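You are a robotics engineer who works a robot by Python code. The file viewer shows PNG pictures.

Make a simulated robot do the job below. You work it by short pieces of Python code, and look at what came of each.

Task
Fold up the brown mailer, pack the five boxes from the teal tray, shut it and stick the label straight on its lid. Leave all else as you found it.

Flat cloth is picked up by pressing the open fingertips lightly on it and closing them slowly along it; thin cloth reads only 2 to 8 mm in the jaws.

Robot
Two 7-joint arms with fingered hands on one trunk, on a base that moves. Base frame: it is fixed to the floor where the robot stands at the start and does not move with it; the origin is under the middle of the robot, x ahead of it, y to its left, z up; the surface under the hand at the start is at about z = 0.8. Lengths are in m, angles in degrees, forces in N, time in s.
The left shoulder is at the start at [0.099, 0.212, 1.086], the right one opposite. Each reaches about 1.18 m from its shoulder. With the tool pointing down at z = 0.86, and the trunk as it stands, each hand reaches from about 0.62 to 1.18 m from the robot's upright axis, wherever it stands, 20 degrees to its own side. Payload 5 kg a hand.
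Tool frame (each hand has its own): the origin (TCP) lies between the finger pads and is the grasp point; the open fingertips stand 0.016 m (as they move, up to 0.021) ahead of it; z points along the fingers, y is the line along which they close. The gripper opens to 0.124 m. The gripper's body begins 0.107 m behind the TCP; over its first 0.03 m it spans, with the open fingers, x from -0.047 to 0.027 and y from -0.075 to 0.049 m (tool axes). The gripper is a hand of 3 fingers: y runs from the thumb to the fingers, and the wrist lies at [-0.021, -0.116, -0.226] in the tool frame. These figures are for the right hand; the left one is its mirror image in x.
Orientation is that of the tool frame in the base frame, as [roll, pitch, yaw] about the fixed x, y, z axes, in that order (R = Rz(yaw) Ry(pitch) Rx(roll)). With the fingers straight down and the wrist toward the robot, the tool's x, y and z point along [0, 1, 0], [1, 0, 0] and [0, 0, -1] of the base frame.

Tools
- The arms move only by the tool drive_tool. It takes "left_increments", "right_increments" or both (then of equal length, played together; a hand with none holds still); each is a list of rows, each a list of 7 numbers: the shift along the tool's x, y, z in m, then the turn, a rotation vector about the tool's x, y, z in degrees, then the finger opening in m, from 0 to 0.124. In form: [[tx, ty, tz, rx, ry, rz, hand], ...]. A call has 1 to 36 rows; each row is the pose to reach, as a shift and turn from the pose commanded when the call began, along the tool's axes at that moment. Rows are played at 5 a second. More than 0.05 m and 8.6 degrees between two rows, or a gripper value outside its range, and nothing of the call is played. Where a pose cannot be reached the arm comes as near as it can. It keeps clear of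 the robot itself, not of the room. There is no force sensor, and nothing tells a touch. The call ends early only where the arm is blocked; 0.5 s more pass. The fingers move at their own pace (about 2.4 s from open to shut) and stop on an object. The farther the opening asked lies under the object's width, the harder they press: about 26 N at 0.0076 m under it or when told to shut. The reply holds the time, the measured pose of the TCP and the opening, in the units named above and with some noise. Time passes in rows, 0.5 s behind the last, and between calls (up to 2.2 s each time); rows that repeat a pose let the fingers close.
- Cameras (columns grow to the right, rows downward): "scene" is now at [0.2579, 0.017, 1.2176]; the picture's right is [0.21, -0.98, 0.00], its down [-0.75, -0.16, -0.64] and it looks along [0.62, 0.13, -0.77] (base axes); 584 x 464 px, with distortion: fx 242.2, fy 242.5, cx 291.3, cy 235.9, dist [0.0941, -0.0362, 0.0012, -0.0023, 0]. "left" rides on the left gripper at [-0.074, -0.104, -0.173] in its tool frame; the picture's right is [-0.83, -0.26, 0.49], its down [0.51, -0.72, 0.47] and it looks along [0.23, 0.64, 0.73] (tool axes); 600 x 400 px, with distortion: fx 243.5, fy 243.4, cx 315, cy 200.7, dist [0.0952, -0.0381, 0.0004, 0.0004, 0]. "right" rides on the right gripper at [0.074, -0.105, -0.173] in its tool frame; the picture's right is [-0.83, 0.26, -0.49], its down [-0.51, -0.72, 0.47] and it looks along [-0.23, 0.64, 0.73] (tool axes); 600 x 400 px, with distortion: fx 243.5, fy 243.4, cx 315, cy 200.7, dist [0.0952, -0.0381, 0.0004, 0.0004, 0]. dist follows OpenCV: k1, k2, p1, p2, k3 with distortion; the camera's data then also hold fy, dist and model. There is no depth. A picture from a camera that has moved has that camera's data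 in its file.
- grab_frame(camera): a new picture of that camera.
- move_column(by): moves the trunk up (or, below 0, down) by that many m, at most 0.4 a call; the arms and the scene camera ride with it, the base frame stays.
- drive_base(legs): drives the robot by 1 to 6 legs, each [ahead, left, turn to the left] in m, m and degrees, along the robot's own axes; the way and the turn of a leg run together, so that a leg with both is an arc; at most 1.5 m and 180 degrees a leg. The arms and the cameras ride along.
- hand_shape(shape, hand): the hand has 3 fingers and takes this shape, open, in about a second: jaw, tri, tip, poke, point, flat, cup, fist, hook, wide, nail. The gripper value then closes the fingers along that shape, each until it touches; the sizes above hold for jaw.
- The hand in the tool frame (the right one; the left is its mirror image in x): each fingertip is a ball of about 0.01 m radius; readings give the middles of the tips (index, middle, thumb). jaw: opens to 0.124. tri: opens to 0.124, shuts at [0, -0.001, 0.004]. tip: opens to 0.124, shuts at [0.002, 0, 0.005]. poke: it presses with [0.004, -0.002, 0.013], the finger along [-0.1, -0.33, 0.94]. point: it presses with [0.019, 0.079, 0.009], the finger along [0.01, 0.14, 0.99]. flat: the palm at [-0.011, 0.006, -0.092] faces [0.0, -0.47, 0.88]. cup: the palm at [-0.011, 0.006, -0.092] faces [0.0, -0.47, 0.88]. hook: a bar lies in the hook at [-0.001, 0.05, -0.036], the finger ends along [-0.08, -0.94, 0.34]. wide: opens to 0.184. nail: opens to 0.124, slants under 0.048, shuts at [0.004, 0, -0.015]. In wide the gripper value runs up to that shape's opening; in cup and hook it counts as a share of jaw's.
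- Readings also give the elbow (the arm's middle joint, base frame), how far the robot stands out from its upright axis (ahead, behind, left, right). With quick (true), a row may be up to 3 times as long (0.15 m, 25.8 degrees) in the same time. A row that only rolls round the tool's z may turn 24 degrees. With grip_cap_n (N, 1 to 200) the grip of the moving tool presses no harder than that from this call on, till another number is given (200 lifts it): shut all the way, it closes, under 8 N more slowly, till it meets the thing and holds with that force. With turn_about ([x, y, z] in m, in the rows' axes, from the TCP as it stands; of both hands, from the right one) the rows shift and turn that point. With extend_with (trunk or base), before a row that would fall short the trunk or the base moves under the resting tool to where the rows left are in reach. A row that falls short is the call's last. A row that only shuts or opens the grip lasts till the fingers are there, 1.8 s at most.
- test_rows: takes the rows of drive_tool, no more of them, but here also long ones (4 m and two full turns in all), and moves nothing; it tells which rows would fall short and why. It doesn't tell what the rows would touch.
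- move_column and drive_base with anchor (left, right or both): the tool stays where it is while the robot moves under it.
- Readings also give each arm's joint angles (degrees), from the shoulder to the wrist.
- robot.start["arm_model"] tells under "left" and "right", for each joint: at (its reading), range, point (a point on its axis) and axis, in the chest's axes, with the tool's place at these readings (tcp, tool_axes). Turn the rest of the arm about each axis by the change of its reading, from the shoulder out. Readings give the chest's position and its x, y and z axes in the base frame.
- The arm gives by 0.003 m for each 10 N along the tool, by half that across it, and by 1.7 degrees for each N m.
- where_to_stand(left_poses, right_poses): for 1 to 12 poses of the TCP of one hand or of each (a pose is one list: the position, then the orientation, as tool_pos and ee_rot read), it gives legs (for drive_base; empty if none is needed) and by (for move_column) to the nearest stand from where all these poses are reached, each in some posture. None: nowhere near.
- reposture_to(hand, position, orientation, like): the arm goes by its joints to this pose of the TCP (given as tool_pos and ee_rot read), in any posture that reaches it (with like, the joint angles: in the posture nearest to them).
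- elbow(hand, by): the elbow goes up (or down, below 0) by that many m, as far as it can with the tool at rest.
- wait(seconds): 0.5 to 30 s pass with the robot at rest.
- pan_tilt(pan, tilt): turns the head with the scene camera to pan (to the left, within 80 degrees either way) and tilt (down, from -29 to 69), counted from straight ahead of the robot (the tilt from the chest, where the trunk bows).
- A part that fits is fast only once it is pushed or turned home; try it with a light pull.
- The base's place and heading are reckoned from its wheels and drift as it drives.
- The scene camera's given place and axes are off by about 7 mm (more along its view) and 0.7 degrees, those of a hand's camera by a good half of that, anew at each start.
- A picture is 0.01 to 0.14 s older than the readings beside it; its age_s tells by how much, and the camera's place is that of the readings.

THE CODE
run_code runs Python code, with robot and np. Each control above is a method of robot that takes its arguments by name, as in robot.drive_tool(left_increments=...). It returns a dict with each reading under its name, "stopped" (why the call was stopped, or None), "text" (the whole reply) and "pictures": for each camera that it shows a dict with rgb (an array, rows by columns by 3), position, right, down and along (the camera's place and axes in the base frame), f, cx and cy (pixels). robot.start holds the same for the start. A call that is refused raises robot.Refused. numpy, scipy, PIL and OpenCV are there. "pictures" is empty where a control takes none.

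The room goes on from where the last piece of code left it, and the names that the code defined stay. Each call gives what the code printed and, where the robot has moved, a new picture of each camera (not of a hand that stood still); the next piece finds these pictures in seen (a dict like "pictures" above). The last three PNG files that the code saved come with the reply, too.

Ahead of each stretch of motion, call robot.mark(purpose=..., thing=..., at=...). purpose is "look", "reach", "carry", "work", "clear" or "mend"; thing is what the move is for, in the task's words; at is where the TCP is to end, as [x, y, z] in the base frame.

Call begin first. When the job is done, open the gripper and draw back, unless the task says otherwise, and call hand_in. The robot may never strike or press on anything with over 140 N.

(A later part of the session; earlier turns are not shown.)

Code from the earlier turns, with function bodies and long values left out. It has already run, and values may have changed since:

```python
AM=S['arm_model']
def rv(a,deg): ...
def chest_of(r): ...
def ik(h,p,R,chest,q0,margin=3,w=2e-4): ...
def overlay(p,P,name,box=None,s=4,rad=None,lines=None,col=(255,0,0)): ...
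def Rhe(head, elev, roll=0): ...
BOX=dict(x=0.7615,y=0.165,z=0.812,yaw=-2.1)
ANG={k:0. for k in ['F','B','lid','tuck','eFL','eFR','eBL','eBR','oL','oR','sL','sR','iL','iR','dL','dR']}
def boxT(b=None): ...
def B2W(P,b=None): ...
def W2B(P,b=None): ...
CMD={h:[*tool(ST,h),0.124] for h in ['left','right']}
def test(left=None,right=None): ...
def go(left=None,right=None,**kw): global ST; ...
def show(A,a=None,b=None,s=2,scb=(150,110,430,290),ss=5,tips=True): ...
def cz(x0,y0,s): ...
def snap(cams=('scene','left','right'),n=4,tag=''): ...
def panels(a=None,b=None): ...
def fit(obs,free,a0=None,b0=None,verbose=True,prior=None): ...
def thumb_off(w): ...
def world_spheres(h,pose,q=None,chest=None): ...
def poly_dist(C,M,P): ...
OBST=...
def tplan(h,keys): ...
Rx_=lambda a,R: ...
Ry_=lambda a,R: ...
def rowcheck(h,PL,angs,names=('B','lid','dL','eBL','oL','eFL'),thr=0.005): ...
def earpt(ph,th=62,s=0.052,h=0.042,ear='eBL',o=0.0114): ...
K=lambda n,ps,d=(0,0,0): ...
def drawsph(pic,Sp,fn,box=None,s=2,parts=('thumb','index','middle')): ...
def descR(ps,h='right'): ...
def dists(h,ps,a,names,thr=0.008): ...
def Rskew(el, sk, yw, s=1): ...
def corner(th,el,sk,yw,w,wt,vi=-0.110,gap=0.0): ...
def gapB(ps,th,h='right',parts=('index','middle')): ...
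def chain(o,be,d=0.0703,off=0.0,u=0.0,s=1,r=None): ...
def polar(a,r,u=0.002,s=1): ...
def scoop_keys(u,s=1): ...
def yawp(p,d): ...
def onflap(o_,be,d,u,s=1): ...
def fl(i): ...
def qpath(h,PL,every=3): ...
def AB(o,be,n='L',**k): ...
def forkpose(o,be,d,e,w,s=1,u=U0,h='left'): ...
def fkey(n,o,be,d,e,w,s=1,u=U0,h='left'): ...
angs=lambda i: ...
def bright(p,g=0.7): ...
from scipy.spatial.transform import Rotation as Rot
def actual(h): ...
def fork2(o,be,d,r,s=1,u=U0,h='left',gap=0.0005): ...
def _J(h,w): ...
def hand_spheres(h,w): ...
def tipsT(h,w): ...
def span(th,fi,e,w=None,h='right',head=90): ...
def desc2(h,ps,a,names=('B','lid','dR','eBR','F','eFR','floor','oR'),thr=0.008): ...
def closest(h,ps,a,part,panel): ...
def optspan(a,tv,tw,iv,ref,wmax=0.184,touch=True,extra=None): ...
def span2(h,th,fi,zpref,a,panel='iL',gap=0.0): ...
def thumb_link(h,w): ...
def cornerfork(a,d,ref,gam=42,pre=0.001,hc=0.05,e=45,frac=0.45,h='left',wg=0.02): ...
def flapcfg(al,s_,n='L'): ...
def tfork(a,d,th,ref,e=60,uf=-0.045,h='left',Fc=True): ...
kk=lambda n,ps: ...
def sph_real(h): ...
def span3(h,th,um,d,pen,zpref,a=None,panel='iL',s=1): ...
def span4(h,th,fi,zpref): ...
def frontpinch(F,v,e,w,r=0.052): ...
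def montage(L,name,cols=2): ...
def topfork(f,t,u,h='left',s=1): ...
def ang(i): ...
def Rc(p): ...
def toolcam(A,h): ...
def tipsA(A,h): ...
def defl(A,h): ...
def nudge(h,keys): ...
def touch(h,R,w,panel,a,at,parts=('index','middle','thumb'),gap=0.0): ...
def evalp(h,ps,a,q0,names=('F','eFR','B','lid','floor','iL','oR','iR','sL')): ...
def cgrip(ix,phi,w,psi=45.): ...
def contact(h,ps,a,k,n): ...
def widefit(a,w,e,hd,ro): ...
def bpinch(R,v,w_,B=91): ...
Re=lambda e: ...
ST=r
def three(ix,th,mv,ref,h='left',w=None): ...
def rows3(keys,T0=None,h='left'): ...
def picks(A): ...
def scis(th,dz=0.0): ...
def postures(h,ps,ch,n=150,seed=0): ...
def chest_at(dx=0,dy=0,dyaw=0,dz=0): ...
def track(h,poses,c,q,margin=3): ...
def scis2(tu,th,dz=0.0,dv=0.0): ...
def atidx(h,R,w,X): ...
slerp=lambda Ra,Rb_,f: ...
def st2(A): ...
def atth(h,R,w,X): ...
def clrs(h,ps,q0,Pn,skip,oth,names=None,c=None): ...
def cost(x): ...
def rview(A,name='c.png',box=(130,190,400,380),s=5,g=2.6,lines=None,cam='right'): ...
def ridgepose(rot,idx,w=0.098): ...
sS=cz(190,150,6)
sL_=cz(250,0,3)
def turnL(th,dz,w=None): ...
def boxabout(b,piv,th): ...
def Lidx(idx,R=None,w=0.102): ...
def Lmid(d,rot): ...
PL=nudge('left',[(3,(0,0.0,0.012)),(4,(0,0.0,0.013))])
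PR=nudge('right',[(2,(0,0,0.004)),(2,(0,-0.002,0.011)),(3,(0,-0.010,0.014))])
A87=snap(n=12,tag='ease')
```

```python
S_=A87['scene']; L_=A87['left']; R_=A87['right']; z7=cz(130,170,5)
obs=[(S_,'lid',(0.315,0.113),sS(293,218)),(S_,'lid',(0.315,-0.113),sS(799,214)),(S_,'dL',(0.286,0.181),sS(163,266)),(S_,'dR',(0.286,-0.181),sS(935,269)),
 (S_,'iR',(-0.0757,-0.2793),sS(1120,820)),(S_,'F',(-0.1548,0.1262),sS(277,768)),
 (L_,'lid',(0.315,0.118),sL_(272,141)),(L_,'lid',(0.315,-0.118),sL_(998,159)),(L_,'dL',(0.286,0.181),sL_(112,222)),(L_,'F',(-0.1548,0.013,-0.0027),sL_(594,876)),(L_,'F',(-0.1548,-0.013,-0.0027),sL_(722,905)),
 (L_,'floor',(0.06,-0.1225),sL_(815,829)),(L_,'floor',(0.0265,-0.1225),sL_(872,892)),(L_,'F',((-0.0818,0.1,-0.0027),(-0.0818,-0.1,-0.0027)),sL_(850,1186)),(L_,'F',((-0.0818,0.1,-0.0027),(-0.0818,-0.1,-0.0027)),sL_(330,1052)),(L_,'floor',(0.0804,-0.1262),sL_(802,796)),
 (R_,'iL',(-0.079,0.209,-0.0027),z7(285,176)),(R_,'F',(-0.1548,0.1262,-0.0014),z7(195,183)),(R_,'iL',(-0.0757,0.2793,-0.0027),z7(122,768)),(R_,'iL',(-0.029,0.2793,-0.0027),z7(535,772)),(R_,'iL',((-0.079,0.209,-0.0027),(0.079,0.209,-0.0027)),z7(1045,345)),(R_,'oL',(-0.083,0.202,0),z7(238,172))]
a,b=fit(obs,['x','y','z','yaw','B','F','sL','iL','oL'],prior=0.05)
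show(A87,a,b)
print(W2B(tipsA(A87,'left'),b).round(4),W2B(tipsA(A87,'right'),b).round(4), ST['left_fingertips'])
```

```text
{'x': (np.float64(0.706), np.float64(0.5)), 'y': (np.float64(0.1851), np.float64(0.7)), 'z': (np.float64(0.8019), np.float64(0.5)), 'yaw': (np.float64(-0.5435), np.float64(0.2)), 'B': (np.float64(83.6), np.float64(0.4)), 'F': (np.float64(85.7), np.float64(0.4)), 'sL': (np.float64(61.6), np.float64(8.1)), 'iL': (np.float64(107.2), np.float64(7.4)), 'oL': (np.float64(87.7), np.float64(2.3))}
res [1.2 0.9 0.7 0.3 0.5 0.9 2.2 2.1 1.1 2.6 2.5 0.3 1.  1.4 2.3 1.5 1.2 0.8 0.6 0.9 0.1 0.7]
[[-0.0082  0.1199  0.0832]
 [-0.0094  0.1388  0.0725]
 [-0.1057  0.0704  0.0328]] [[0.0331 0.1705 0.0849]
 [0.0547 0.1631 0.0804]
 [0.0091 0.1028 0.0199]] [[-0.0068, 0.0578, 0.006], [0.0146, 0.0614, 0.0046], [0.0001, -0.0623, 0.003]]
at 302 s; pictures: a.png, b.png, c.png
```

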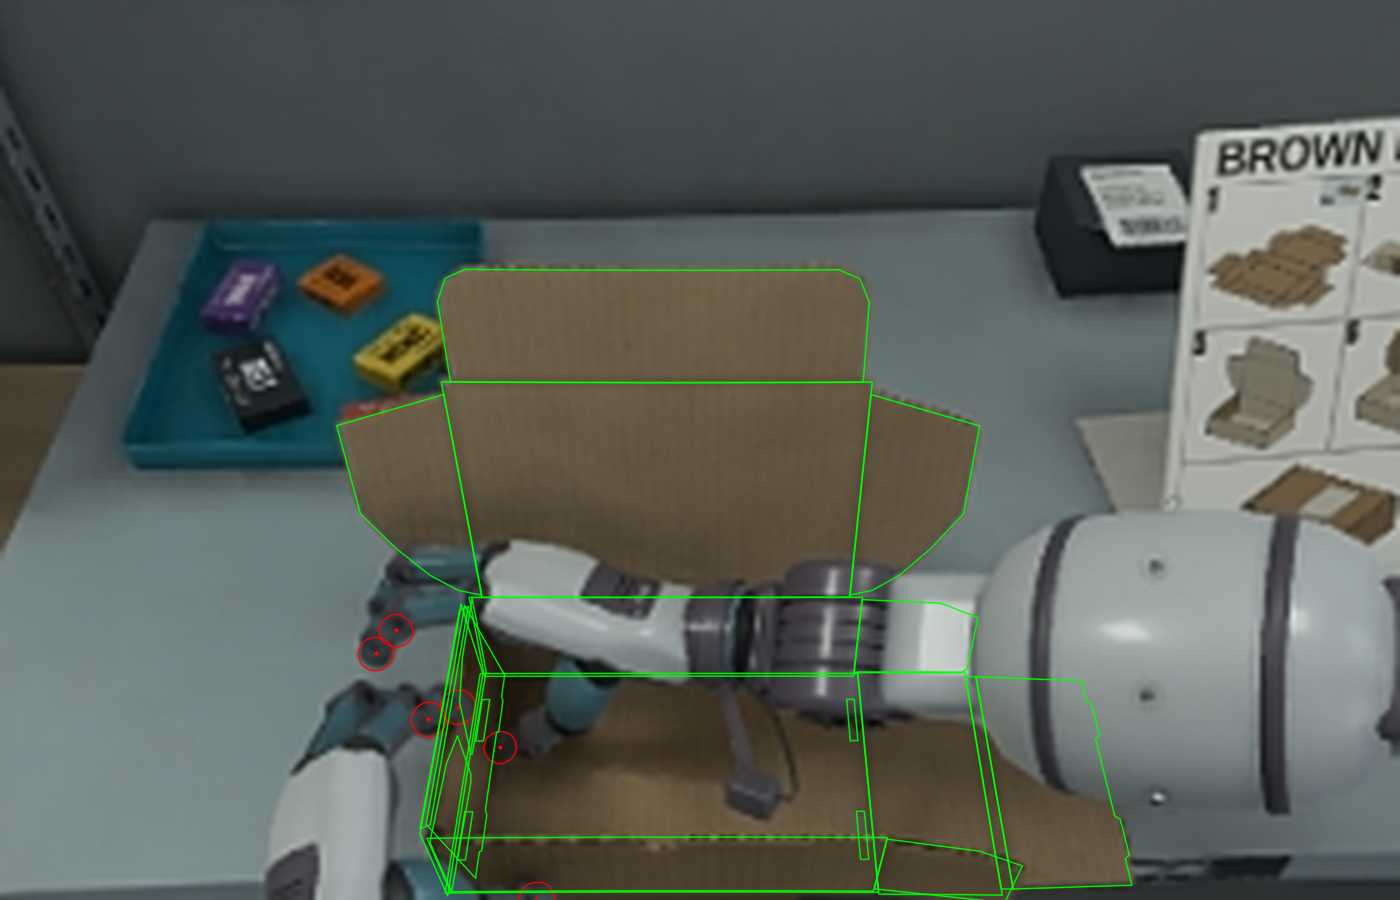

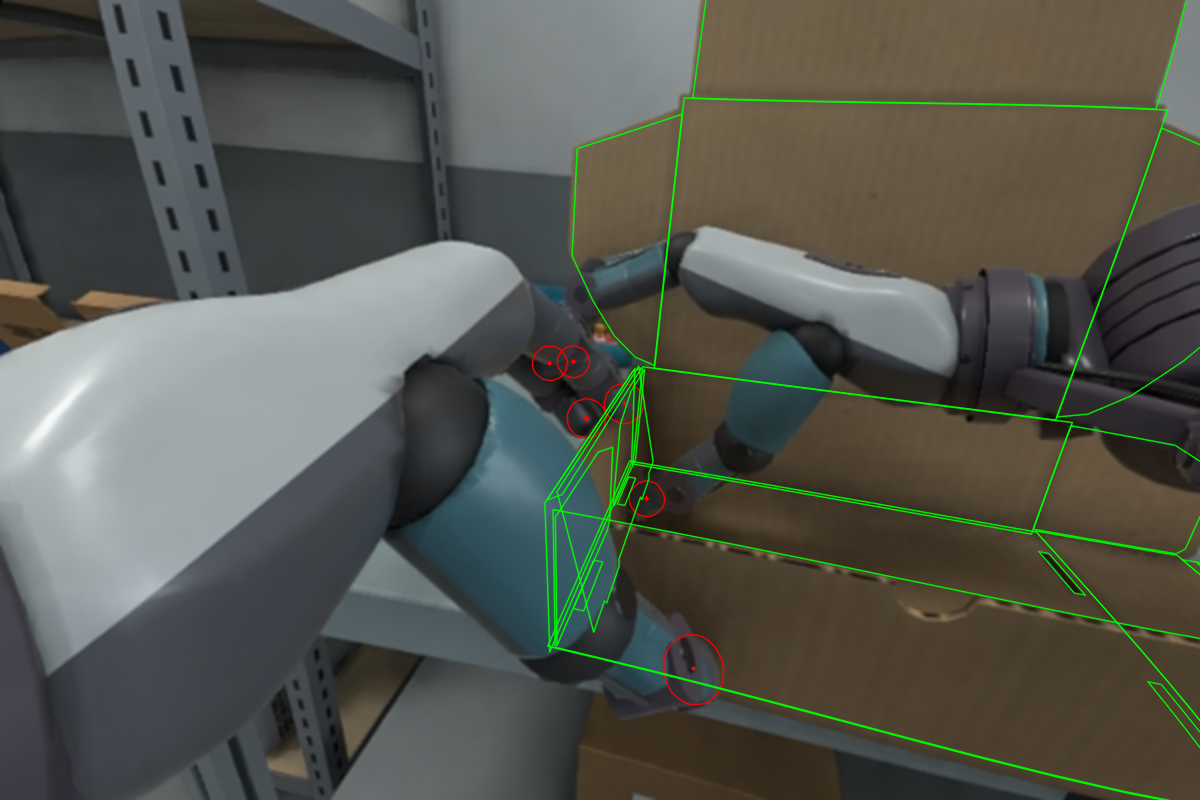

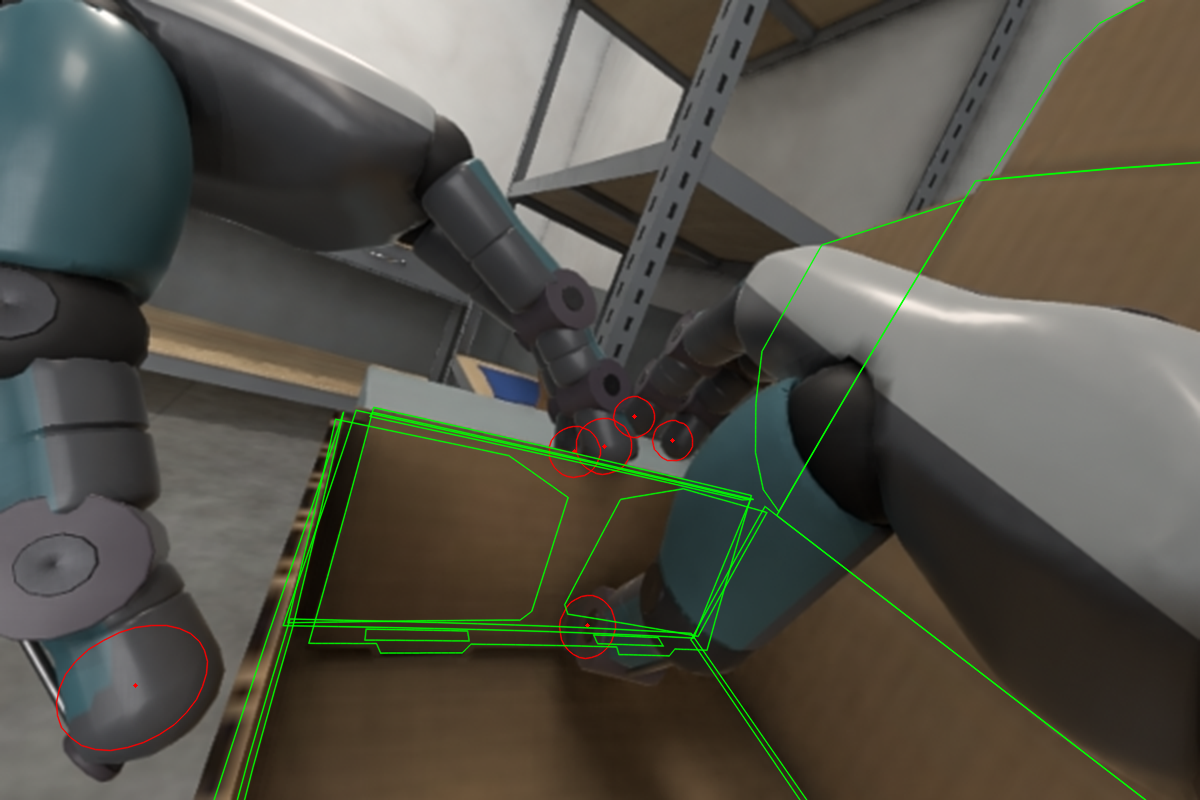

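```python
BOX.update(x=0.7058,y=0.185,z=0.8027,yaw=-0.3); Bm=boxT()[:3,:3]; ANG.update(B=84,F=85.7,oL=88,sL=60,iL=108)
ch=chest_of(ST); qR=np.array(ST['right_joint angles']); qL=np.array(ST['left_joint angles'])
def allS(h,ps,q0): 
    q,e,ea=ik(h,ps[0],ps[1],ch,q0); return world_spheres(h,ps,q,ch),q,e+np.radians(ea)*0.1
def gaps(Sp,Pn,names,thr=0.012,oth=None):
    D={k[:2]+'-'+n:(poly_dist(v[:,:3],*Pn[n])-v[:,3]).min() for k,v in Sp.items() for n in names}
    for k,v in Sp.items():
        for n,fn in OBST.items(): D[k[:2]+'-'+n]=(fn(v[:,:3])-v[:,3]).min()
        if oth is not None:
            for k2,o in oth.items(): D[k[:2]+'*'+k2[:2]]=(np.linalg.norm(v[:,None,:3]-o[:,:3],axis=-1)-v[:,3:4]-o[:,3]).min()
    return {k:round(d*1e3) for k,d in D.items() if d<thr}
aUp={**ANG,'B':90,'F':90,'oL':90,'sL':70,'iL':110}; PnU=panels(aUp); NM=['B','lid','tuck','dL','dR','F','oL','iL','sL','eBR','eFR','floor']
SLnow,_,_=allS('left',CMD['left'],qL)
def rpinch(u,e,tilt,w,hz=0.036,v=0.1255): return [B2W((u,v,hz))-Bm@rv([0,1,0],-tilt)@Rhe(90,e,0)@np.array([0,0,0.004]),Bm@rv([0,1,0],-tilt)@Rhe(90,e,0),w]
for u in (0.03,0.04):
  for e in (68,76):
    for tilt in (8,16):
        ps=rpinch(u,e,tilt,0.009); Sp,q,err=allS('right',ps,qR)
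        print(u,e,tilt,round(err,4),q.round(0),gaps(Sp,PnU,NM,oth=SLnow))
```

```text
0.03 68 8 0.0 [ 106.   25. -123.   95.    9.   10.   58.] {'in-oL': -1, 'in-iL': 5, 'in-sL': 4, 'mi-oL': -1, 'mi-iL': 5, 'mi-sL': 9, 'th-oL': 5, 'th-iL': -1, 'pa-lid': 8, 'wr-lid': -7, 'wr-tuck': -7, 'in*in': 11, 'in*mi': 4}
0.03 68 16 0.0 [ 104.   26. -121.   98.   23.    4.   35.] {'in-oL': -1, 'in-iL': 5, 'in-sL': 4, 'mi-oL': -1, 'mi-iL': 5, 'mi-sL': 8, 'th-oL': 5, 'th-iL': -1, 'wr-lid': 9, 'wr-tuck': 9, 'in*in': 2, 'in*mi': -3}
0.03 76 8 0.0 [ 115.   18. -133.   96.   29.    6.   47.] {'in-oL': -1, 'in-iL': 6, 'in-sL': 9, 'mi-oL': -1, 'mi-iL': 6, 'th-oL': 6, 'th-iL': 0, 'pa-lid': 12, 'pa-tuck': 12, 'wr-lid': -3, 'wr-tuck': -9, 'in*mi': 4}
0.03 76 16 0.0 [ 109.   23. -125.  100.   44.   -4.   19.] {'in-oL': -1, 'in-iL': 6, 'in-sL': 10, 'mi-oL': -1, 'mi-iL': 6, 'th-oL': 6, 'th-iL': 0, 'wr-lid': 11, 'wr-tuck': 9, 'in*in': 7, 'in*mi': -3}
0.04 68 8 0.0 [ 107.   24. -124.   93.   13.   11.   55.] {'in-oL': -1, 'in-iL': 5, 'in-sL': 4, 'mi-oL': -1, 'mi-iL': 5, 'mi-sL': 9, 'th-oL': 5, 'th-iL': -1, 'pa-lid': -2, 'pa-tuck': 5, 'wr-lid': -19, 'wr-tuck': -19, 'fo-lid': 8, 'fo-tuck': 7, 'fo-dR': 10}
0.04 68 16 0.0 [ 105.   26. -121.   97.   22.    5.   36.] {'in-oL': -1, 'in-iL': 5, 'in-sL': 4, 'mi-oL': -1, 'mi-iL': 5, 'mi-sL': 8, 'th-oL': 5, 'th-iL': -1, 'wr-lid': -1, 'wr-tuck': -1, 'in*in': 10, 'in*mi': 6}
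0.04 76 8 0.0 [ 115.   17. -134.   95.   28.    7.   49.] {'in-oL': -1, 'in-iL': 6, 'in-sL': 9, 'mi-oL': -1, 'mi-iL': 6, 'th-oL': 6, 'th-iL': 0, 'pa-lid': 2, 'pa-tuck': 2, 'wr-lid': -10, 'wr-tuck': -19, 'fo-tuck': 6}
0.04 76 16 0.0 [ 111.   21. -127.   99.   29.   -2.   37.] {'in-oL': -1, 'in-iL': 6, 'in-sL': 10, 'mi-oL': -1, 'mi-iL': 6, 'th-oL': 6, 'th-iL': 0, 'wr-lid': 10, 'wr-tuck': 6, 'in*mi': 6}
at 302 s; pictures: none, as the robot has not moved
```

```python
RP=rpinch(0.042,68,12,0.009); SR,qRp,err=allS('right',RP,qR); print(qRp.round(0),gaps(SR,PnU,NM,oth=SLnow))
def ypose(ut,vf,wf,spin,wt=0.084,vt=0.121,uf=0.0922):
    """thumb at (ut,vt,wt), index at (uf,vf,wf); spin = elevation about that line"""
    T=np.array([ut,vt,wt]); I=np.array([uf,vf,wf]); d=np.linalg.norm(I-T)
    from scipy.optimize import brentq
    f=lambda w:np.linalg.norm(tipsT('left',w)[0]-tipsT('left',w)[2])-d
    if f(0.124)<0: return None
    w=brentq(f,0,0.124); t=tipsT('left',w); a=(t[0]-t[2])/d; b_=(I-T)/d
    zb=np.array([0,-np.cos(np.radians(spin)),-np.sin(np.radians(spin))])
    R=Rot.align_vectors([b_,zb],[a,[0,0,1]],weights=[1e4,1])[0].as_matrix()
    return [B2W(T)-Bm@R@t[2],Bm@R,w]
for ut in (-0.015,-0.03,-0.045):
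  for wf in (0.05,0.06):
    for spin in (15,25,35):
        ps=ypose(ut,0.114,wf,spin)
        if ps is None: continue
        Sp,q,err=allS('left',ps,qL); g=gaps(Sp,PnU,NM,thr=0.010,oth=SR)
        print(ut,wf,spin,round(ps[2],3),round(err,4),q.round(0),g, W2B(tipsT('left',ps[2])[1]@ps[1].T+ps[0]).round(3))
print(np.array(AM['left']['range']).round(0).tolist())
```

```text
[ 106.   24. -123.   95.   19.    8.   45.] {'in-oL': -1, 'in-iL': 5, 'in-sL': 4, 'mi-oL': -1, 'mi-iL': 5, 'mi-sL': 8, 'th-oL': 5, 'th-iL': -1, 'pa-lid': 8, 'wr-lid': -12, 'wr-tuck': -12}
-0.015 0.05 15 0.093 0.0 [ 70.  62. -85. 100. 160. -15.  -3.] {'in-B': -1, 'in-oL': 2, 'in-iL': 5, 'mi-B': -9, 'mi-oL': -4, 'mi-iL': -4, 'th-oL': 2, 'th-iL': -2, 'th-sL': -2, 'th*in': 6} [0.084 0.12  0.028]
-0.015 0.05 25 0.093 0.0 [  91.   62. -107.  102.  157.  -11.    2.] {'in-B': -1, 'in-oL': 2, 'in-iL': 5, 'mi-B': -9, 'mi-oL': -6, 'mi-iL': -4, 'th-oL': 3, 'th-iL': -2, 'th-sL': -2, 'th*in': 4} [0.084 0.124 0.029]
-0.015 0.05 35 0.093 0.0 [ 111.   56. -131.  105.  161.   -6.    1.] {'in-B': -1, 'in-oL': 3, 'in-iL': 5, 'mi-B': -7, 'mi-oL': -9, 'mi-iL': -1, 'th-oL': 3, 'th-iL': -2, 'th-sL': -2, 'th*in': 1} [0.085 0.128 0.031]
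-0.015 0.06 15 0.09 0.0 [ 65.  62. -79. 101. 161. -15.  -9.] {'in-B': -1, 'in-lid': 5, 'in-dL': 7, 'in-oL': 2, 'in-iL': 5, 'in-sL': 8, 'mi-B': -7, 'mi-oL': -2, 'mi-iL': -2, 'th-oL': 3, 'th-iL': -2, 'th-sL': -2, 'th*in': 8} [0.086 0.12  0.037]
-0.015 0.06 25 0.09 0.0 [  86.   63. -102.  104.  156.   -9.   -3.] {'in-B': -1, 'in-lid': 5, 'in-dL': 6, 'in-oL': 2, 'in-iL': 5, 'in-sL': 8, 'mi-B': -7, 'mi-oL': -5, 'mi-iL': -2, 'th-oL': 3, 'th-iL': -2, 'th-sL': -2, 'th*in': 6} [0.086 0.124 0.039]
-0.015 0.06 35 0.09 0.0 [ 109.   58. -128.  106.  161.   -3.   -4.] {'in-B': -1, 'in-lid': 4, 'in-dL': 5, 'in-oL': 3, 'in-iL': 5, 'in-sL': 7, 'mi-B': -6, 'mi-oL': -7, 'mi-iL': 0, 'th-oL': 3, 'th-iL': -2, 'th-sL': -2, 'th*in': 3} [0.087 0.128 0.04 ]
-0.03 0.05 15 0.107 0.0 [ 66.  63. -81. 101. 161. -14.  -7.] {'in-B': -1, 'in-oL': 0, 'in-iL': 4, 'mi-B': -8, 'mi-oL': -4, 'mi-iL': -3, 'th-oL': 2, 'th-iL': -2, 'th-sL': -2} [0.085 0.12  0.028]
-0.03 0.05 25 0.107 0.0 [ 84.  63. -99. 104. 144. -10.  10.] {'in-B': -1, 'in-oL': 0, 'in-iL': 4, 'in-sL': 9, 'mi-B': -8, 'mi-oL': -6, 'mi-iL': -3, 'th-oL': 3, 'th-iL': -2, 'th-sL': -2} [0.085 0.124 0.029]
-0.03 0.05 35 0.107 0.0 [ 110.   58. -129.  107.  161.   -3.   -2.] {'in-B': -1, 'in-lid': 10, 'in-dL': 6, 'in-oL': 1, 'in-iL': 4, 'in-sL': 7, 'mi-B': -7, 'mi-oL': -8, 'mi-iL': -1, 'th-oL': 3, 'th-iL': -2, 'th-sL': -2, 'th*in': 10} [0.086 0.128 0.031]
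-0.03 0.06 15 0.105 0.0 [ 61.  62. -75. 102. 161. -14. -12.] {'in-B': -1, 'in-lid': 4, 'in-dL': 6, 'in-oL': 0, 'in-iL': 3, 'in-sL': 6, 'mi-B': -6, 'mi-oL': -2, 'mi-iL': -2, 'th-oL': 2, 'th-iL': -2, 'th-sL': -2} [0.086 0.12  0.037]
-0.03 0.06 25 0.105 0.0 [ 82.  64. -98. 105. 154.  -8.  -3.] {'in-B': -1, 'in-lid': 4, 'in-dL': 4, 'in-oL': 0, 'in-iL': 3, 'in-sL': 5, 'mi-B': -6, 'mi-oL': -5, 'mi-iL': -1, 'th-oL': 3, 'th-iL': -2, 'th-sL': -2} [0.087 0.124 0.038]
-0.03 0.06 35 0.105 0.0 [ 107.   60. -126.  108.  161.   -1.   -7.] {'in-B': -1, 'in-lid': 3, 'in-dL': 0, 'in-oL': 1, 'in-iL': 4, 'in-sL': 5, 'mi-B': -5, 'mi-oL': -6, 'mi-iL': 0, 'th-oL': 3, 'th-iL': -2, 'th-sL': -2} [0.087 0.128 0.04 ]
-0.045 0.05 15 0.122 0.0 [ 62.  63. -78. 103. 161. -13.  -9.] {'in-B': -2, 'in-oL': -3, 'in-iL': 2, 'in-sL': 8, 'mi-B': -7, 'mi-oL': -4, 'mi-iL': -2, 'th-oL': 1, 'th-iL': -2, 'th-sL': -2} [0.085 0.12  0.027]
-0.045 0.05 25 0.122 0.0 [ 82.  64. -98. 106. 146.  -8.   6.] {'in-B': -1, 'in-lid': 10, 'in-dL': 7, 'in-oL': -3, 'in-iL': 2, 'in-sL': 6, 'mi-B': -7, 'mi-oL': -5, 'mi-iL': -2, 'th-oL': 3, 'th-iL': -2, 'th-sL': -2} [0.086 0.124 0.029]
-0.045 0.05 35 0.122 0.0 [ 108.   59. -128.  108.  161.   -1.   -5.] {'in-B': -1, 'in-lid': 8, 'in-dL': 0, 'in-oL': -2, 'in-iL': 3, 'in-sL': 3, 'mi-B': -6, 'mi-oL': -7, 'mi-iL': 0, 'th-oL': 3, 'th-iL': -2, 'th-sL': -2} [0.087 0.128 0.03 ]
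-0.045 0.06 15 0.12 0.0 [ 58.  63. -72. 103. 161. -13. -14.] {'in-B': -2, 'in-lid': 3, 'in-dL': 3, 'in-oL': -3, 'in-iL': 2, 'in-sL': 3, 'mi-B': -6, 'mi-oL': -3, 'mi-iL': -1, 'th-oL': 2, 'th-iL': -2, 'th-sL': -2} [0.087 0.12  0.037]
-0.045 0.06 25 0.12 0.0 [ 77.  65. -93. 106. 147.  -7.   1.] {'in-B': -1, 'in-lid': 2, 'in-dL': 0, 'in-oL': -3, 'in-iL': 2, 'in-sL': 2, 'mi-B': -5, 'mi-oL': -5, 'mi-iL': -1, 'th-oL': 3, 'th-iL': -2, 'th-sL': -2} [0.087 0.124 0.038]
-0.045 0.06 35 0.12 0.0 [ 105.   61. -124.  109.  161.    1.   -9.] {'in-B': -1, 'in-lid': 1, 'in-dL': -6, 'in-oL': -2, 'in-iL': 2, 'in-sL': 2, 'mi-B': -5, 'mi-oL': -6, 'mi-iL': 1, 'th-oL': 3, 'th-iL': -2, 'th-sL': -2} [0.088 0.128 0.04 ]
[[-66.0, 170.0], [-23.0, 147.0], [-147.0, 147.0], [2.0, 144.0], [-164.0, 164.0], [-115.0, 115.0], [-172.0, 172.0]]
at 302 s; pictures: none, as the robot has not moved
```

```python
def ypose2(ut,vf,wf,spin,wt=0.084,vt=0.121,uf=0.0922,k=1):
    T=np.array([ut,vt,wt]); I=np.array([uf,vf,wf]); d=np.linalg.norm(I-T)
    from scipy.optimize import brentq
    f=lambda w:np.linalg.norm(tipsT('left',w)[k]-tipsT('left',w)[2])-d
    if f(0.124)<0: return None
    w=brentq(f,0,0.124); t=tipsT('left',w); a=(t[k]-t[2])/d; b_=(I-T)/d
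    zb=np.array([0,-np.cos(np.radians(spin)),-np.sin(np.radians(spin))])
    R=Rot.align_vectors([b_,zb],[a,[0,0,1]],weights=[1e4,1])[0].as_matrix()
    return [B2W(T)-Bm@R@t[2],Bm@R,w]
for ut in (-0.018,-0.028):
  for wf in (0.042,0.05,0.058):
    for spin in (10,20):
        ps=ypose2(ut,0.111,wf,spin); Sp,q,err=allS('left',ps,qL); g=gaps(Sp,PnU,NM,thr=0.008,oth=SR)
        print(ut,wf,spin,round(ps[2],3),round(err,4),q.round(0),{k:v for k,v in g.items() if not k.startswith('th-')}, W2B(tipsT('left',ps[2])[0]@ps[1].T+ps[0]).round(3))
```

```text
-0.018 0.042 10 0.098 0.0 [ 52.  58. -63.  96. 161. -23. -14.] {'in-B': 4, 'in-lid': 5, 'in-dL': 8, 'in-oL': 7, 'mi-B': -1, 'mi-oL': 7, 'mi-iL': 8, 'th*in': 8} [0.097 0.107 0.066]
-0.018 0.042 20 0.098 0.0 [ 65.  61. -77.  99. 154. -20.  -8.] {'in-B': 3, 'in-lid': 5, 'in-oL': 7, 'mi-B': -1, 'mi-oL': 7, 'mi-iL': 8, 'th*in': 5} [0.097 0.104 0.065]
-0.018 0.05 10 0.095 0.0 [ 49.  57. -59.  97. 161. -24. -18.] {'in-B': 3, 'in-lid': 2, 'in-dL': 5, 'in-oL': 6, 'mi-B': -1, 'mi-oL': 7, 'mi-iL': 7} [0.096 0.107 0.074]
-0.018 0.05 20 0.095 0.0 [ 64.  61. -76.  99. 157. -19. -15.] {'in-B': 2, 'in-lid': 2, 'in-dL': 6, 'in-oL': 8, 'mi-B': -1, 'mi-oL': 8, 'mi-iL': 7, 'th*in': 7} [0.095 0.103 0.073]
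-0.018 0.058 10 0.093 0.0 [ 46.  56. -55.  97. 161. -25. -22.] {'in-B': 4, 'in-lid': 1, 'in-dL': 3, 'mi-B': -1, 'mi-lid': 6, 'mi-oL': 7, 'mi-iL': 7} [0.094 0.107 0.082]
-0.018 0.058 20 0.093 0.0 [ 60.  61. -72. 100. 158. -19. -20.] {'in-B': 3, 'in-lid': 0, 'in-dL': 4, 'mi-B': -1, 'mi-lid': 6, 'mi-oL': 8, 'mi-iL': 7} [0.093 0.103 0.081]
-0.028 0.042 10 0.107 0.0 [ 50.  58. -61.  98. 161. -22. -15.] {'in-B': 4, 'in-lid': 5, 'in-dL': 6, 'in-oL': 4, 'in-sL': 8, 'mi-B': -1, 'mi-oL': 6, 'mi-iL': 8} [0.097 0.107 0.066]
-0.028 0.042 20 0.107 0.0 [ 65.  61. -78. 100. 156. -18. -11.] {'in-B': 3, 'in-lid': 5, 'in-dL': 5, 'in-oL': 4, 'in-sL': 8, 'mi-B': -1, 'mi-oL': 7, 'mi-iL': 8} [0.096 0.103 0.065]
-0.028 0.05 10 0.105 0.0 [ 47.  57. -58.  98. 161. -23. -19.] {'in-B': 2, 'in-lid': 2, 'in-dL': 3, 'in-oL': 4, 'in-iL': 7, 'in-sL': 7, 'mi-B': -1, 'mi-oL': 6, 'mi-iL': 7} [0.095 0.107 0.074]
-0.028 0.05 20 0.105 0.0 [ 63.  61. -75. 100. 158. -18. -16.] {'in-B': 2, 'in-lid': 1, 'in-dL': 2, 'in-oL': 5, 'in-iL': 8, 'in-sL': 8, 'mi-B': -1, 'mi-oL': 7, 'mi-iL': 7} [0.095 0.103 0.073]
-0.028 0.058 10 0.103 0.0 [ 45.  57. -54.  98. 161. -24. -23.] {'in-B': 4, 'in-lid': 1, 'in-dL': 0, 'in-oL': 7, 'in-iL': 8, 'in-sL': 8, 'mi-B': -1, 'mi-lid': 6, 'mi-oL': 6, 'mi-iL': 7} [0.094 0.107 0.082]
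-0.028 0.058 20 0.103 0.0 [ 59.  61. -71. 101. 159. -18. -21.] {'in-B': 3, 'in-lid': 0, 'in-dL': -1, 'mi-B': -1, 'mi-lid': 6, 'mi-oL': 7, 'mi-iL': 7} [0.093 0.103 0.081]
at 302 s; pictures: none, as the robot has not moved
```

```python
offR=np.array([0.001,0.0,0.002])
RO=rpinch(0.042,68,12,0.027); thO=RO[0]-offR+RO[1]@thumb_off(0.027)
p0,R0,w0=CMD['right']; th0=p0+R0@thumb_off(w0)
PR=tplan('right',[(5,th0+0.55*(thO-th0)-Bm@[0,0.001,0],slerp(R0,RO[1],0.55),0.055),(5,thO,RO[1],0.027)])
q=qR
for ps in PR:
    Sp,q,err=allS('right',[ps[0]+offR,ps[1],ps[2]],q); print(q.round(0),round(err,4),W2B(tipsT('right',ps[2])@ps[1].T+ps[0]+offR).round(3).tolist(),gaps(Sp,panels(),NM,thr=0.008,oth=SLnow))
test(None,PR)
```

```text
[  86.   33. -103.   95.   30.   11.   42.] 0.0 [[0.032, 0.171, 0.08], [0.055, 0.165, 0.076], [0.014, 0.103, 0.021]] {'th-iL': -3}
[  89.   32. -106.   95.   29.   11.   42.] 0.0 [[0.03, 0.171, 0.075], [0.054, 0.166, 0.073], [0.018, 0.103, 0.022]] {'th-iL': -3}
[  92.   31. -108.   95.   28.   11.   42.] 0.0 [[0.029, 0.171, 0.071], [0.053, 0.166, 0.07], [0.021, 0.102, 0.022]] {'th-iL': -2}
[  94.   30. -111.   95.   27.   10.   42.] 0.0 [[0.028, 0.169, 0.067], [0.053, 0.165, 0.067], [0.025, 0.102, 0.023]] {'th-iL': -2}
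[  97.   29. -113.   95.   26.   10.   42.] 0.0 [[0.028, 0.167, 0.062], [0.052, 0.164, 0.063], [0.029, 0.102, 0.024]] {'th-iL': -2}
[  99.   28. -116.   95.   25.   10.   42.] 0.0 [[0.028, 0.165, 0.058], [0.052, 0.162, 0.06], [0.032, 0.102, 0.025]] {'th-iL': -2}
[ 101.   27. -118.   95.   24.    9.   42.] 0.0 [[0.028, 0.161, 0.054], [0.053, 0.159, 0.057], [0.035, 0.102, 0.025]] {'th-iL': -2}
[ 103.   26. -120.   95.   23.    9.   42.] 0.0 [[0.029, 0.157, 0.05], [0.053, 0.156, 0.053], [0.038, 0.103, 0.026]] {'th-iL': -2}
[ 105.   25. -122.   95.   23.    9.   42.] 0.0 [[0.03, 0.153, 0.046], [0.055, 0.152, 0.05], [0.041, 0.103, 0.027]] {'th-iL': -2}
[ 107.   24. -124.   95.   22.    9.   42.] 0.0 [[0.032, 0.147, 0.042], [0.056, 0.148, 0.047], [0.044, 0.103, 0.027]] {'in-oL': 6, 'in-sL': 7, 'mi-oL': 6, 'th-iL': -2}
right 10 rows, max step [0.003 4.086]
every row is in reach
right fingertips at the last pose, as now bent (base frame): [[0.737, 0.356, 0.854], [0.76, 0.355, 0.859], [0.752, 0.266, 0.821]]
at 302 s; pictures: scene
```

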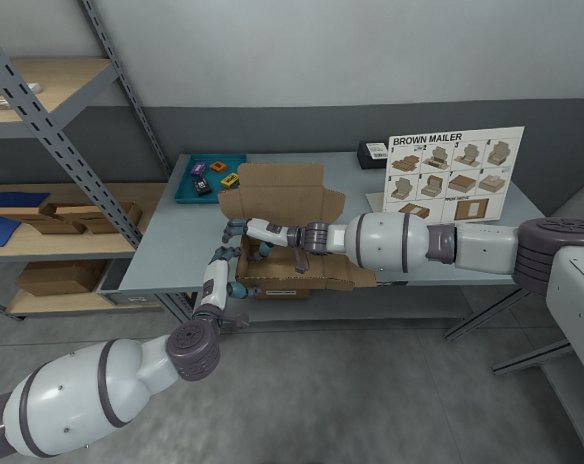

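```python
robot.mark(purpose='mend',thing='left double wall of the mailer',at=PR[-1][0].tolist())
r=go(None,PR)
A88=snap(n=8,tag='pre pinch'); st2(A88); show(A88)
```

```text
left pos [0.651  0.2848 0.8603] err mm [1.6 0.6 4.9] rot err [ 0.  -0.7  0.3] w 0.1018 jaw q [ 33.  54. -62. 131. 143.  64. -54.] elb [0.24 0.74 1.01]
right pos [0.7492 0.311  0.8443] err mm [2.5 2.2 4. ] rot err [ 0.3  0.1 -0.2] w 0.0391 jaw q [ 106.   24. -124.   95.   22.    8.   43.] elb [ 0.6  -0.22  1.26]
t 304.3 stopped None
["right joints allow a turn about the tool's z of: [160.0, -260.0]"]
[[-0.0056, 0.1185, 0.0834], [-0.0084, 0.1379, 0.0675], [-0.1048, 0.0697, 0.0303]] (array([-0.4,  1. ,  4.3]), array([-0. , -0.5,  0.2])) 
 [[0.0334, 0.1508, 0.044], [0.0561, 0.1541, 0.0502], [0.044, 0.1, 0.0267]] (array([1.6, 1.2, 2.1]), array([ 0.3,  0.2, -0.3]))
at 305 s; pictures: scene, right, a.png, b.png, c.png
```

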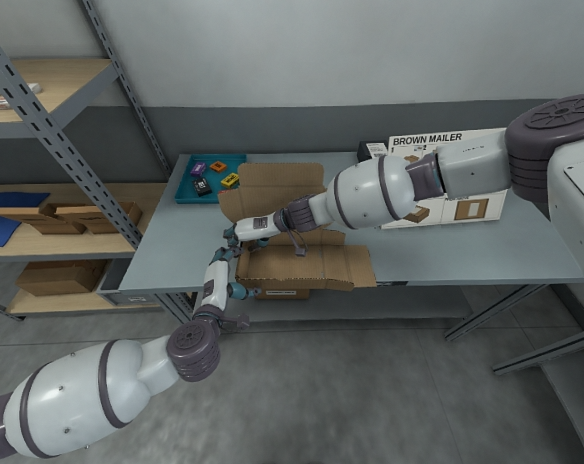

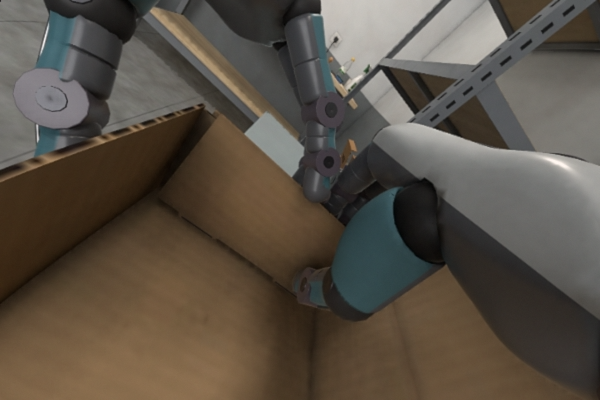

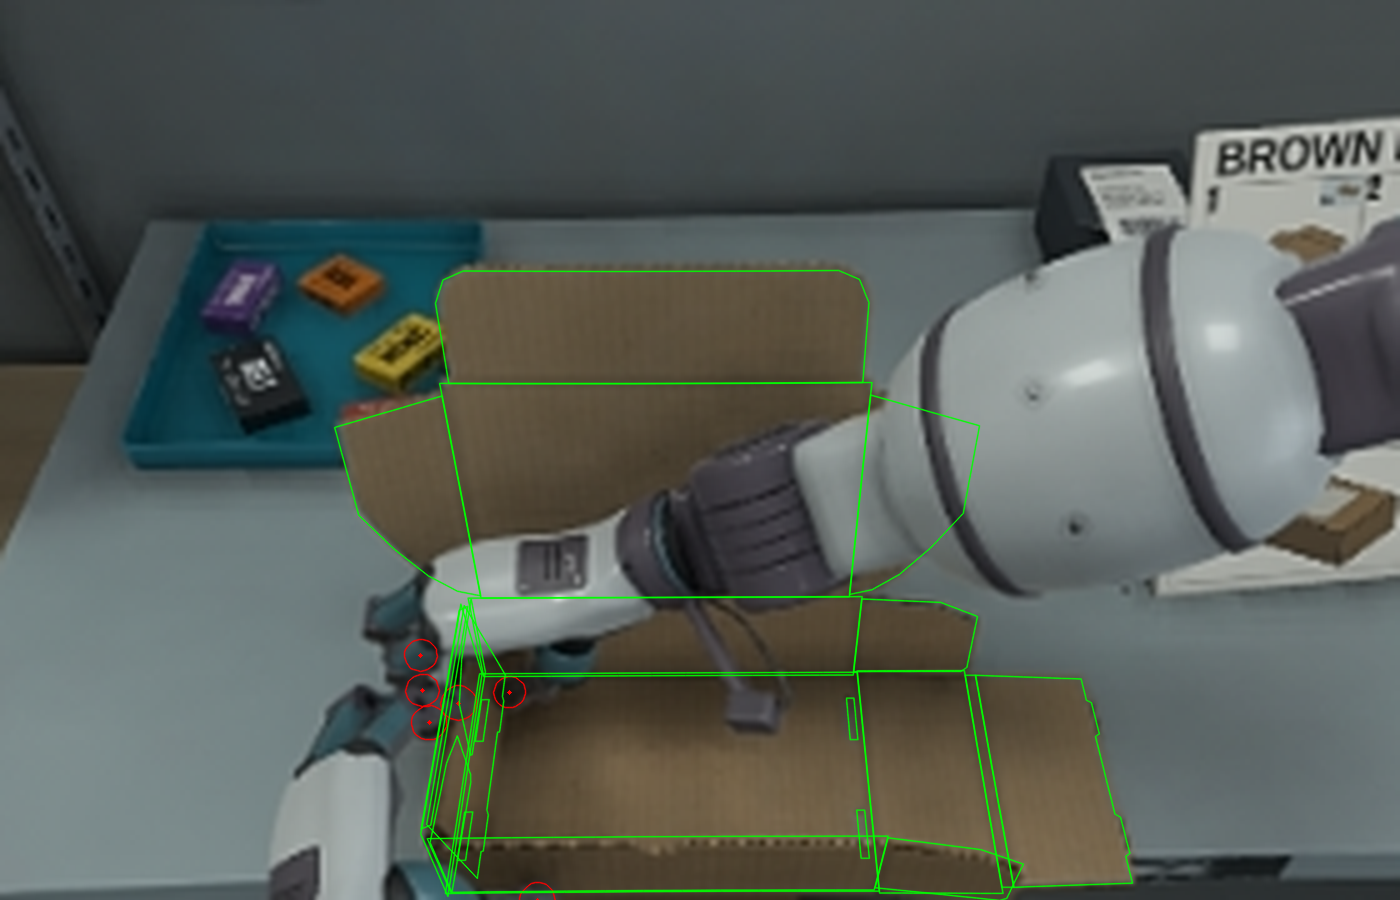

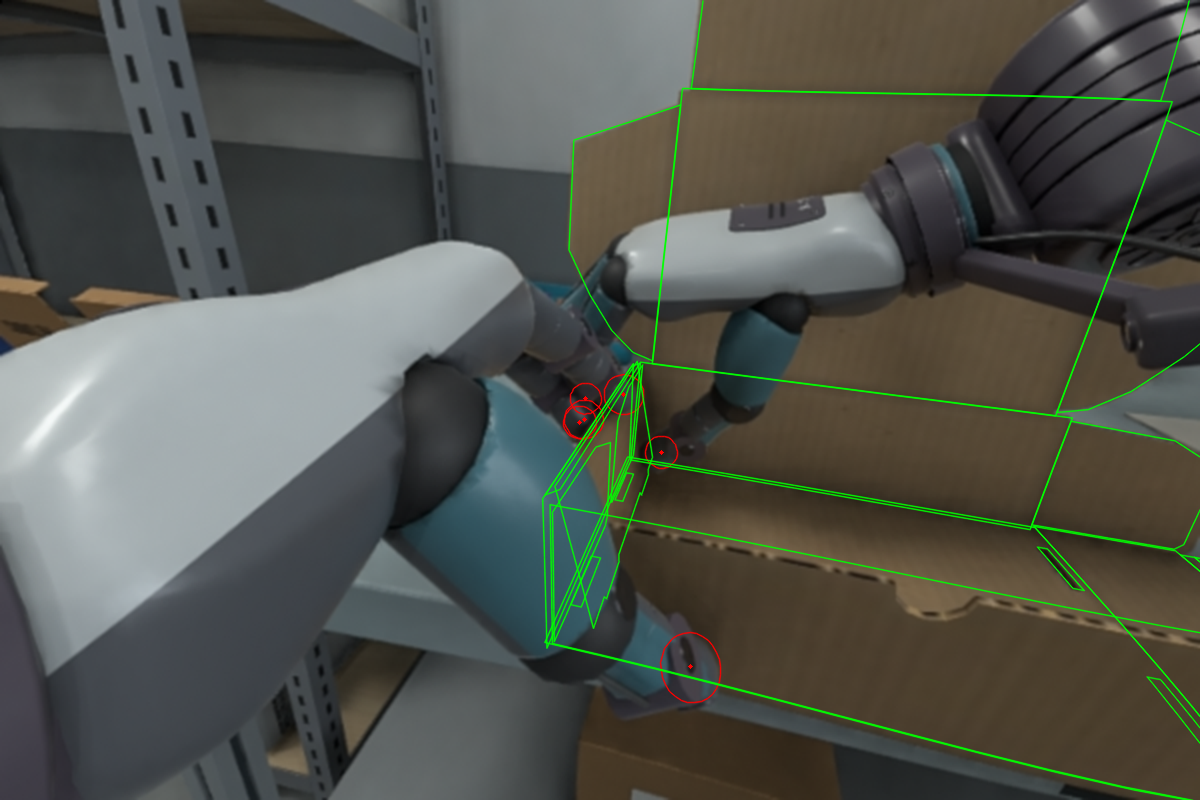

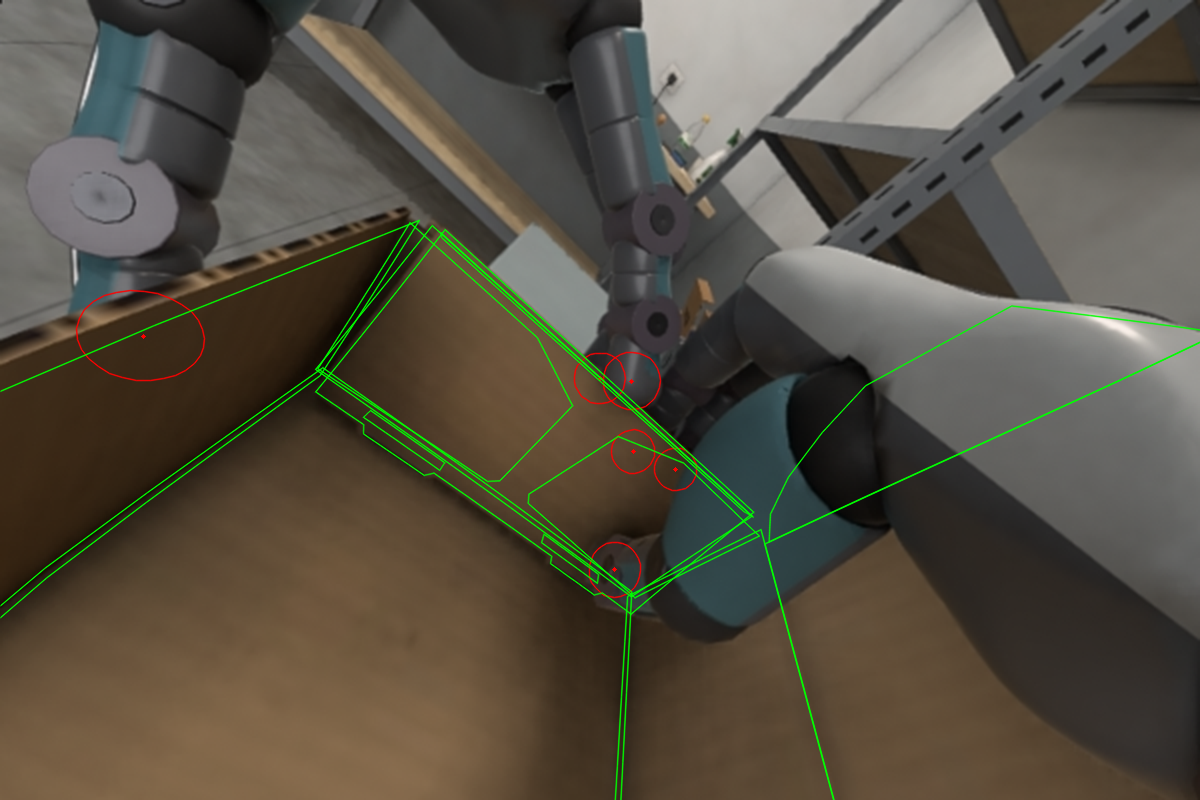

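```python
p0,R0,w0=CMD['right']
PR=[[p0,R0,0.012],[p0,R0,0.0],[p0,R0,0.0]]
robot.mark(purpose='work',thing='left inner wall of the mailer',at=p0.tolist())
r=go(None,PR,grip_cap_n=16)
A89=snap(n=8,tag='pinch'); st2(A89); show(A89); rview(A89,box=(130,90,400,330),s=5)
```

```text
left pos [0.6514 0.2846 0.8603] err mm [2.  0.4 4.9] rot err [ 0.  -0.7  0.2] w 0.1012 jaw q [ 33.  54. -62. 131. 143.  64. -54.] elb [0.24 0.74 1.01]
right pos [0.7487 0.3098 0.8418] err mm [2.  1.  1.5] rot err [ 0.2  0.2 -0.4] w 0.0114 jaw q [ 106.   24. -124.   95.   22.    8.   43.] elb [ 0.6  -0.22  1.26]
t 310.4 stopped None
["right joints allow a turn about the tool's z of: [160.0, -260.0]"]
[[-0.0058, 0.1195, 0.0831], [-0.0076, 0.1376, 0.0685], [-0.1045, 0.0699, 0.0303]] (array([-0.1,  1.2,  4.4]), array([-0. , -0.5,  0.3])) 
 [[0.0344, 0.1366, 0.0375], [0.0562, 0.137, 0.0432], [0.0428, 0.1119, 0.03]] (array([1.8, 1. , 1.5]), array([ 0.3,  0.2, -0.3]))
at 310 s; pictures: scene, right, a.png, b.png, c.png
```

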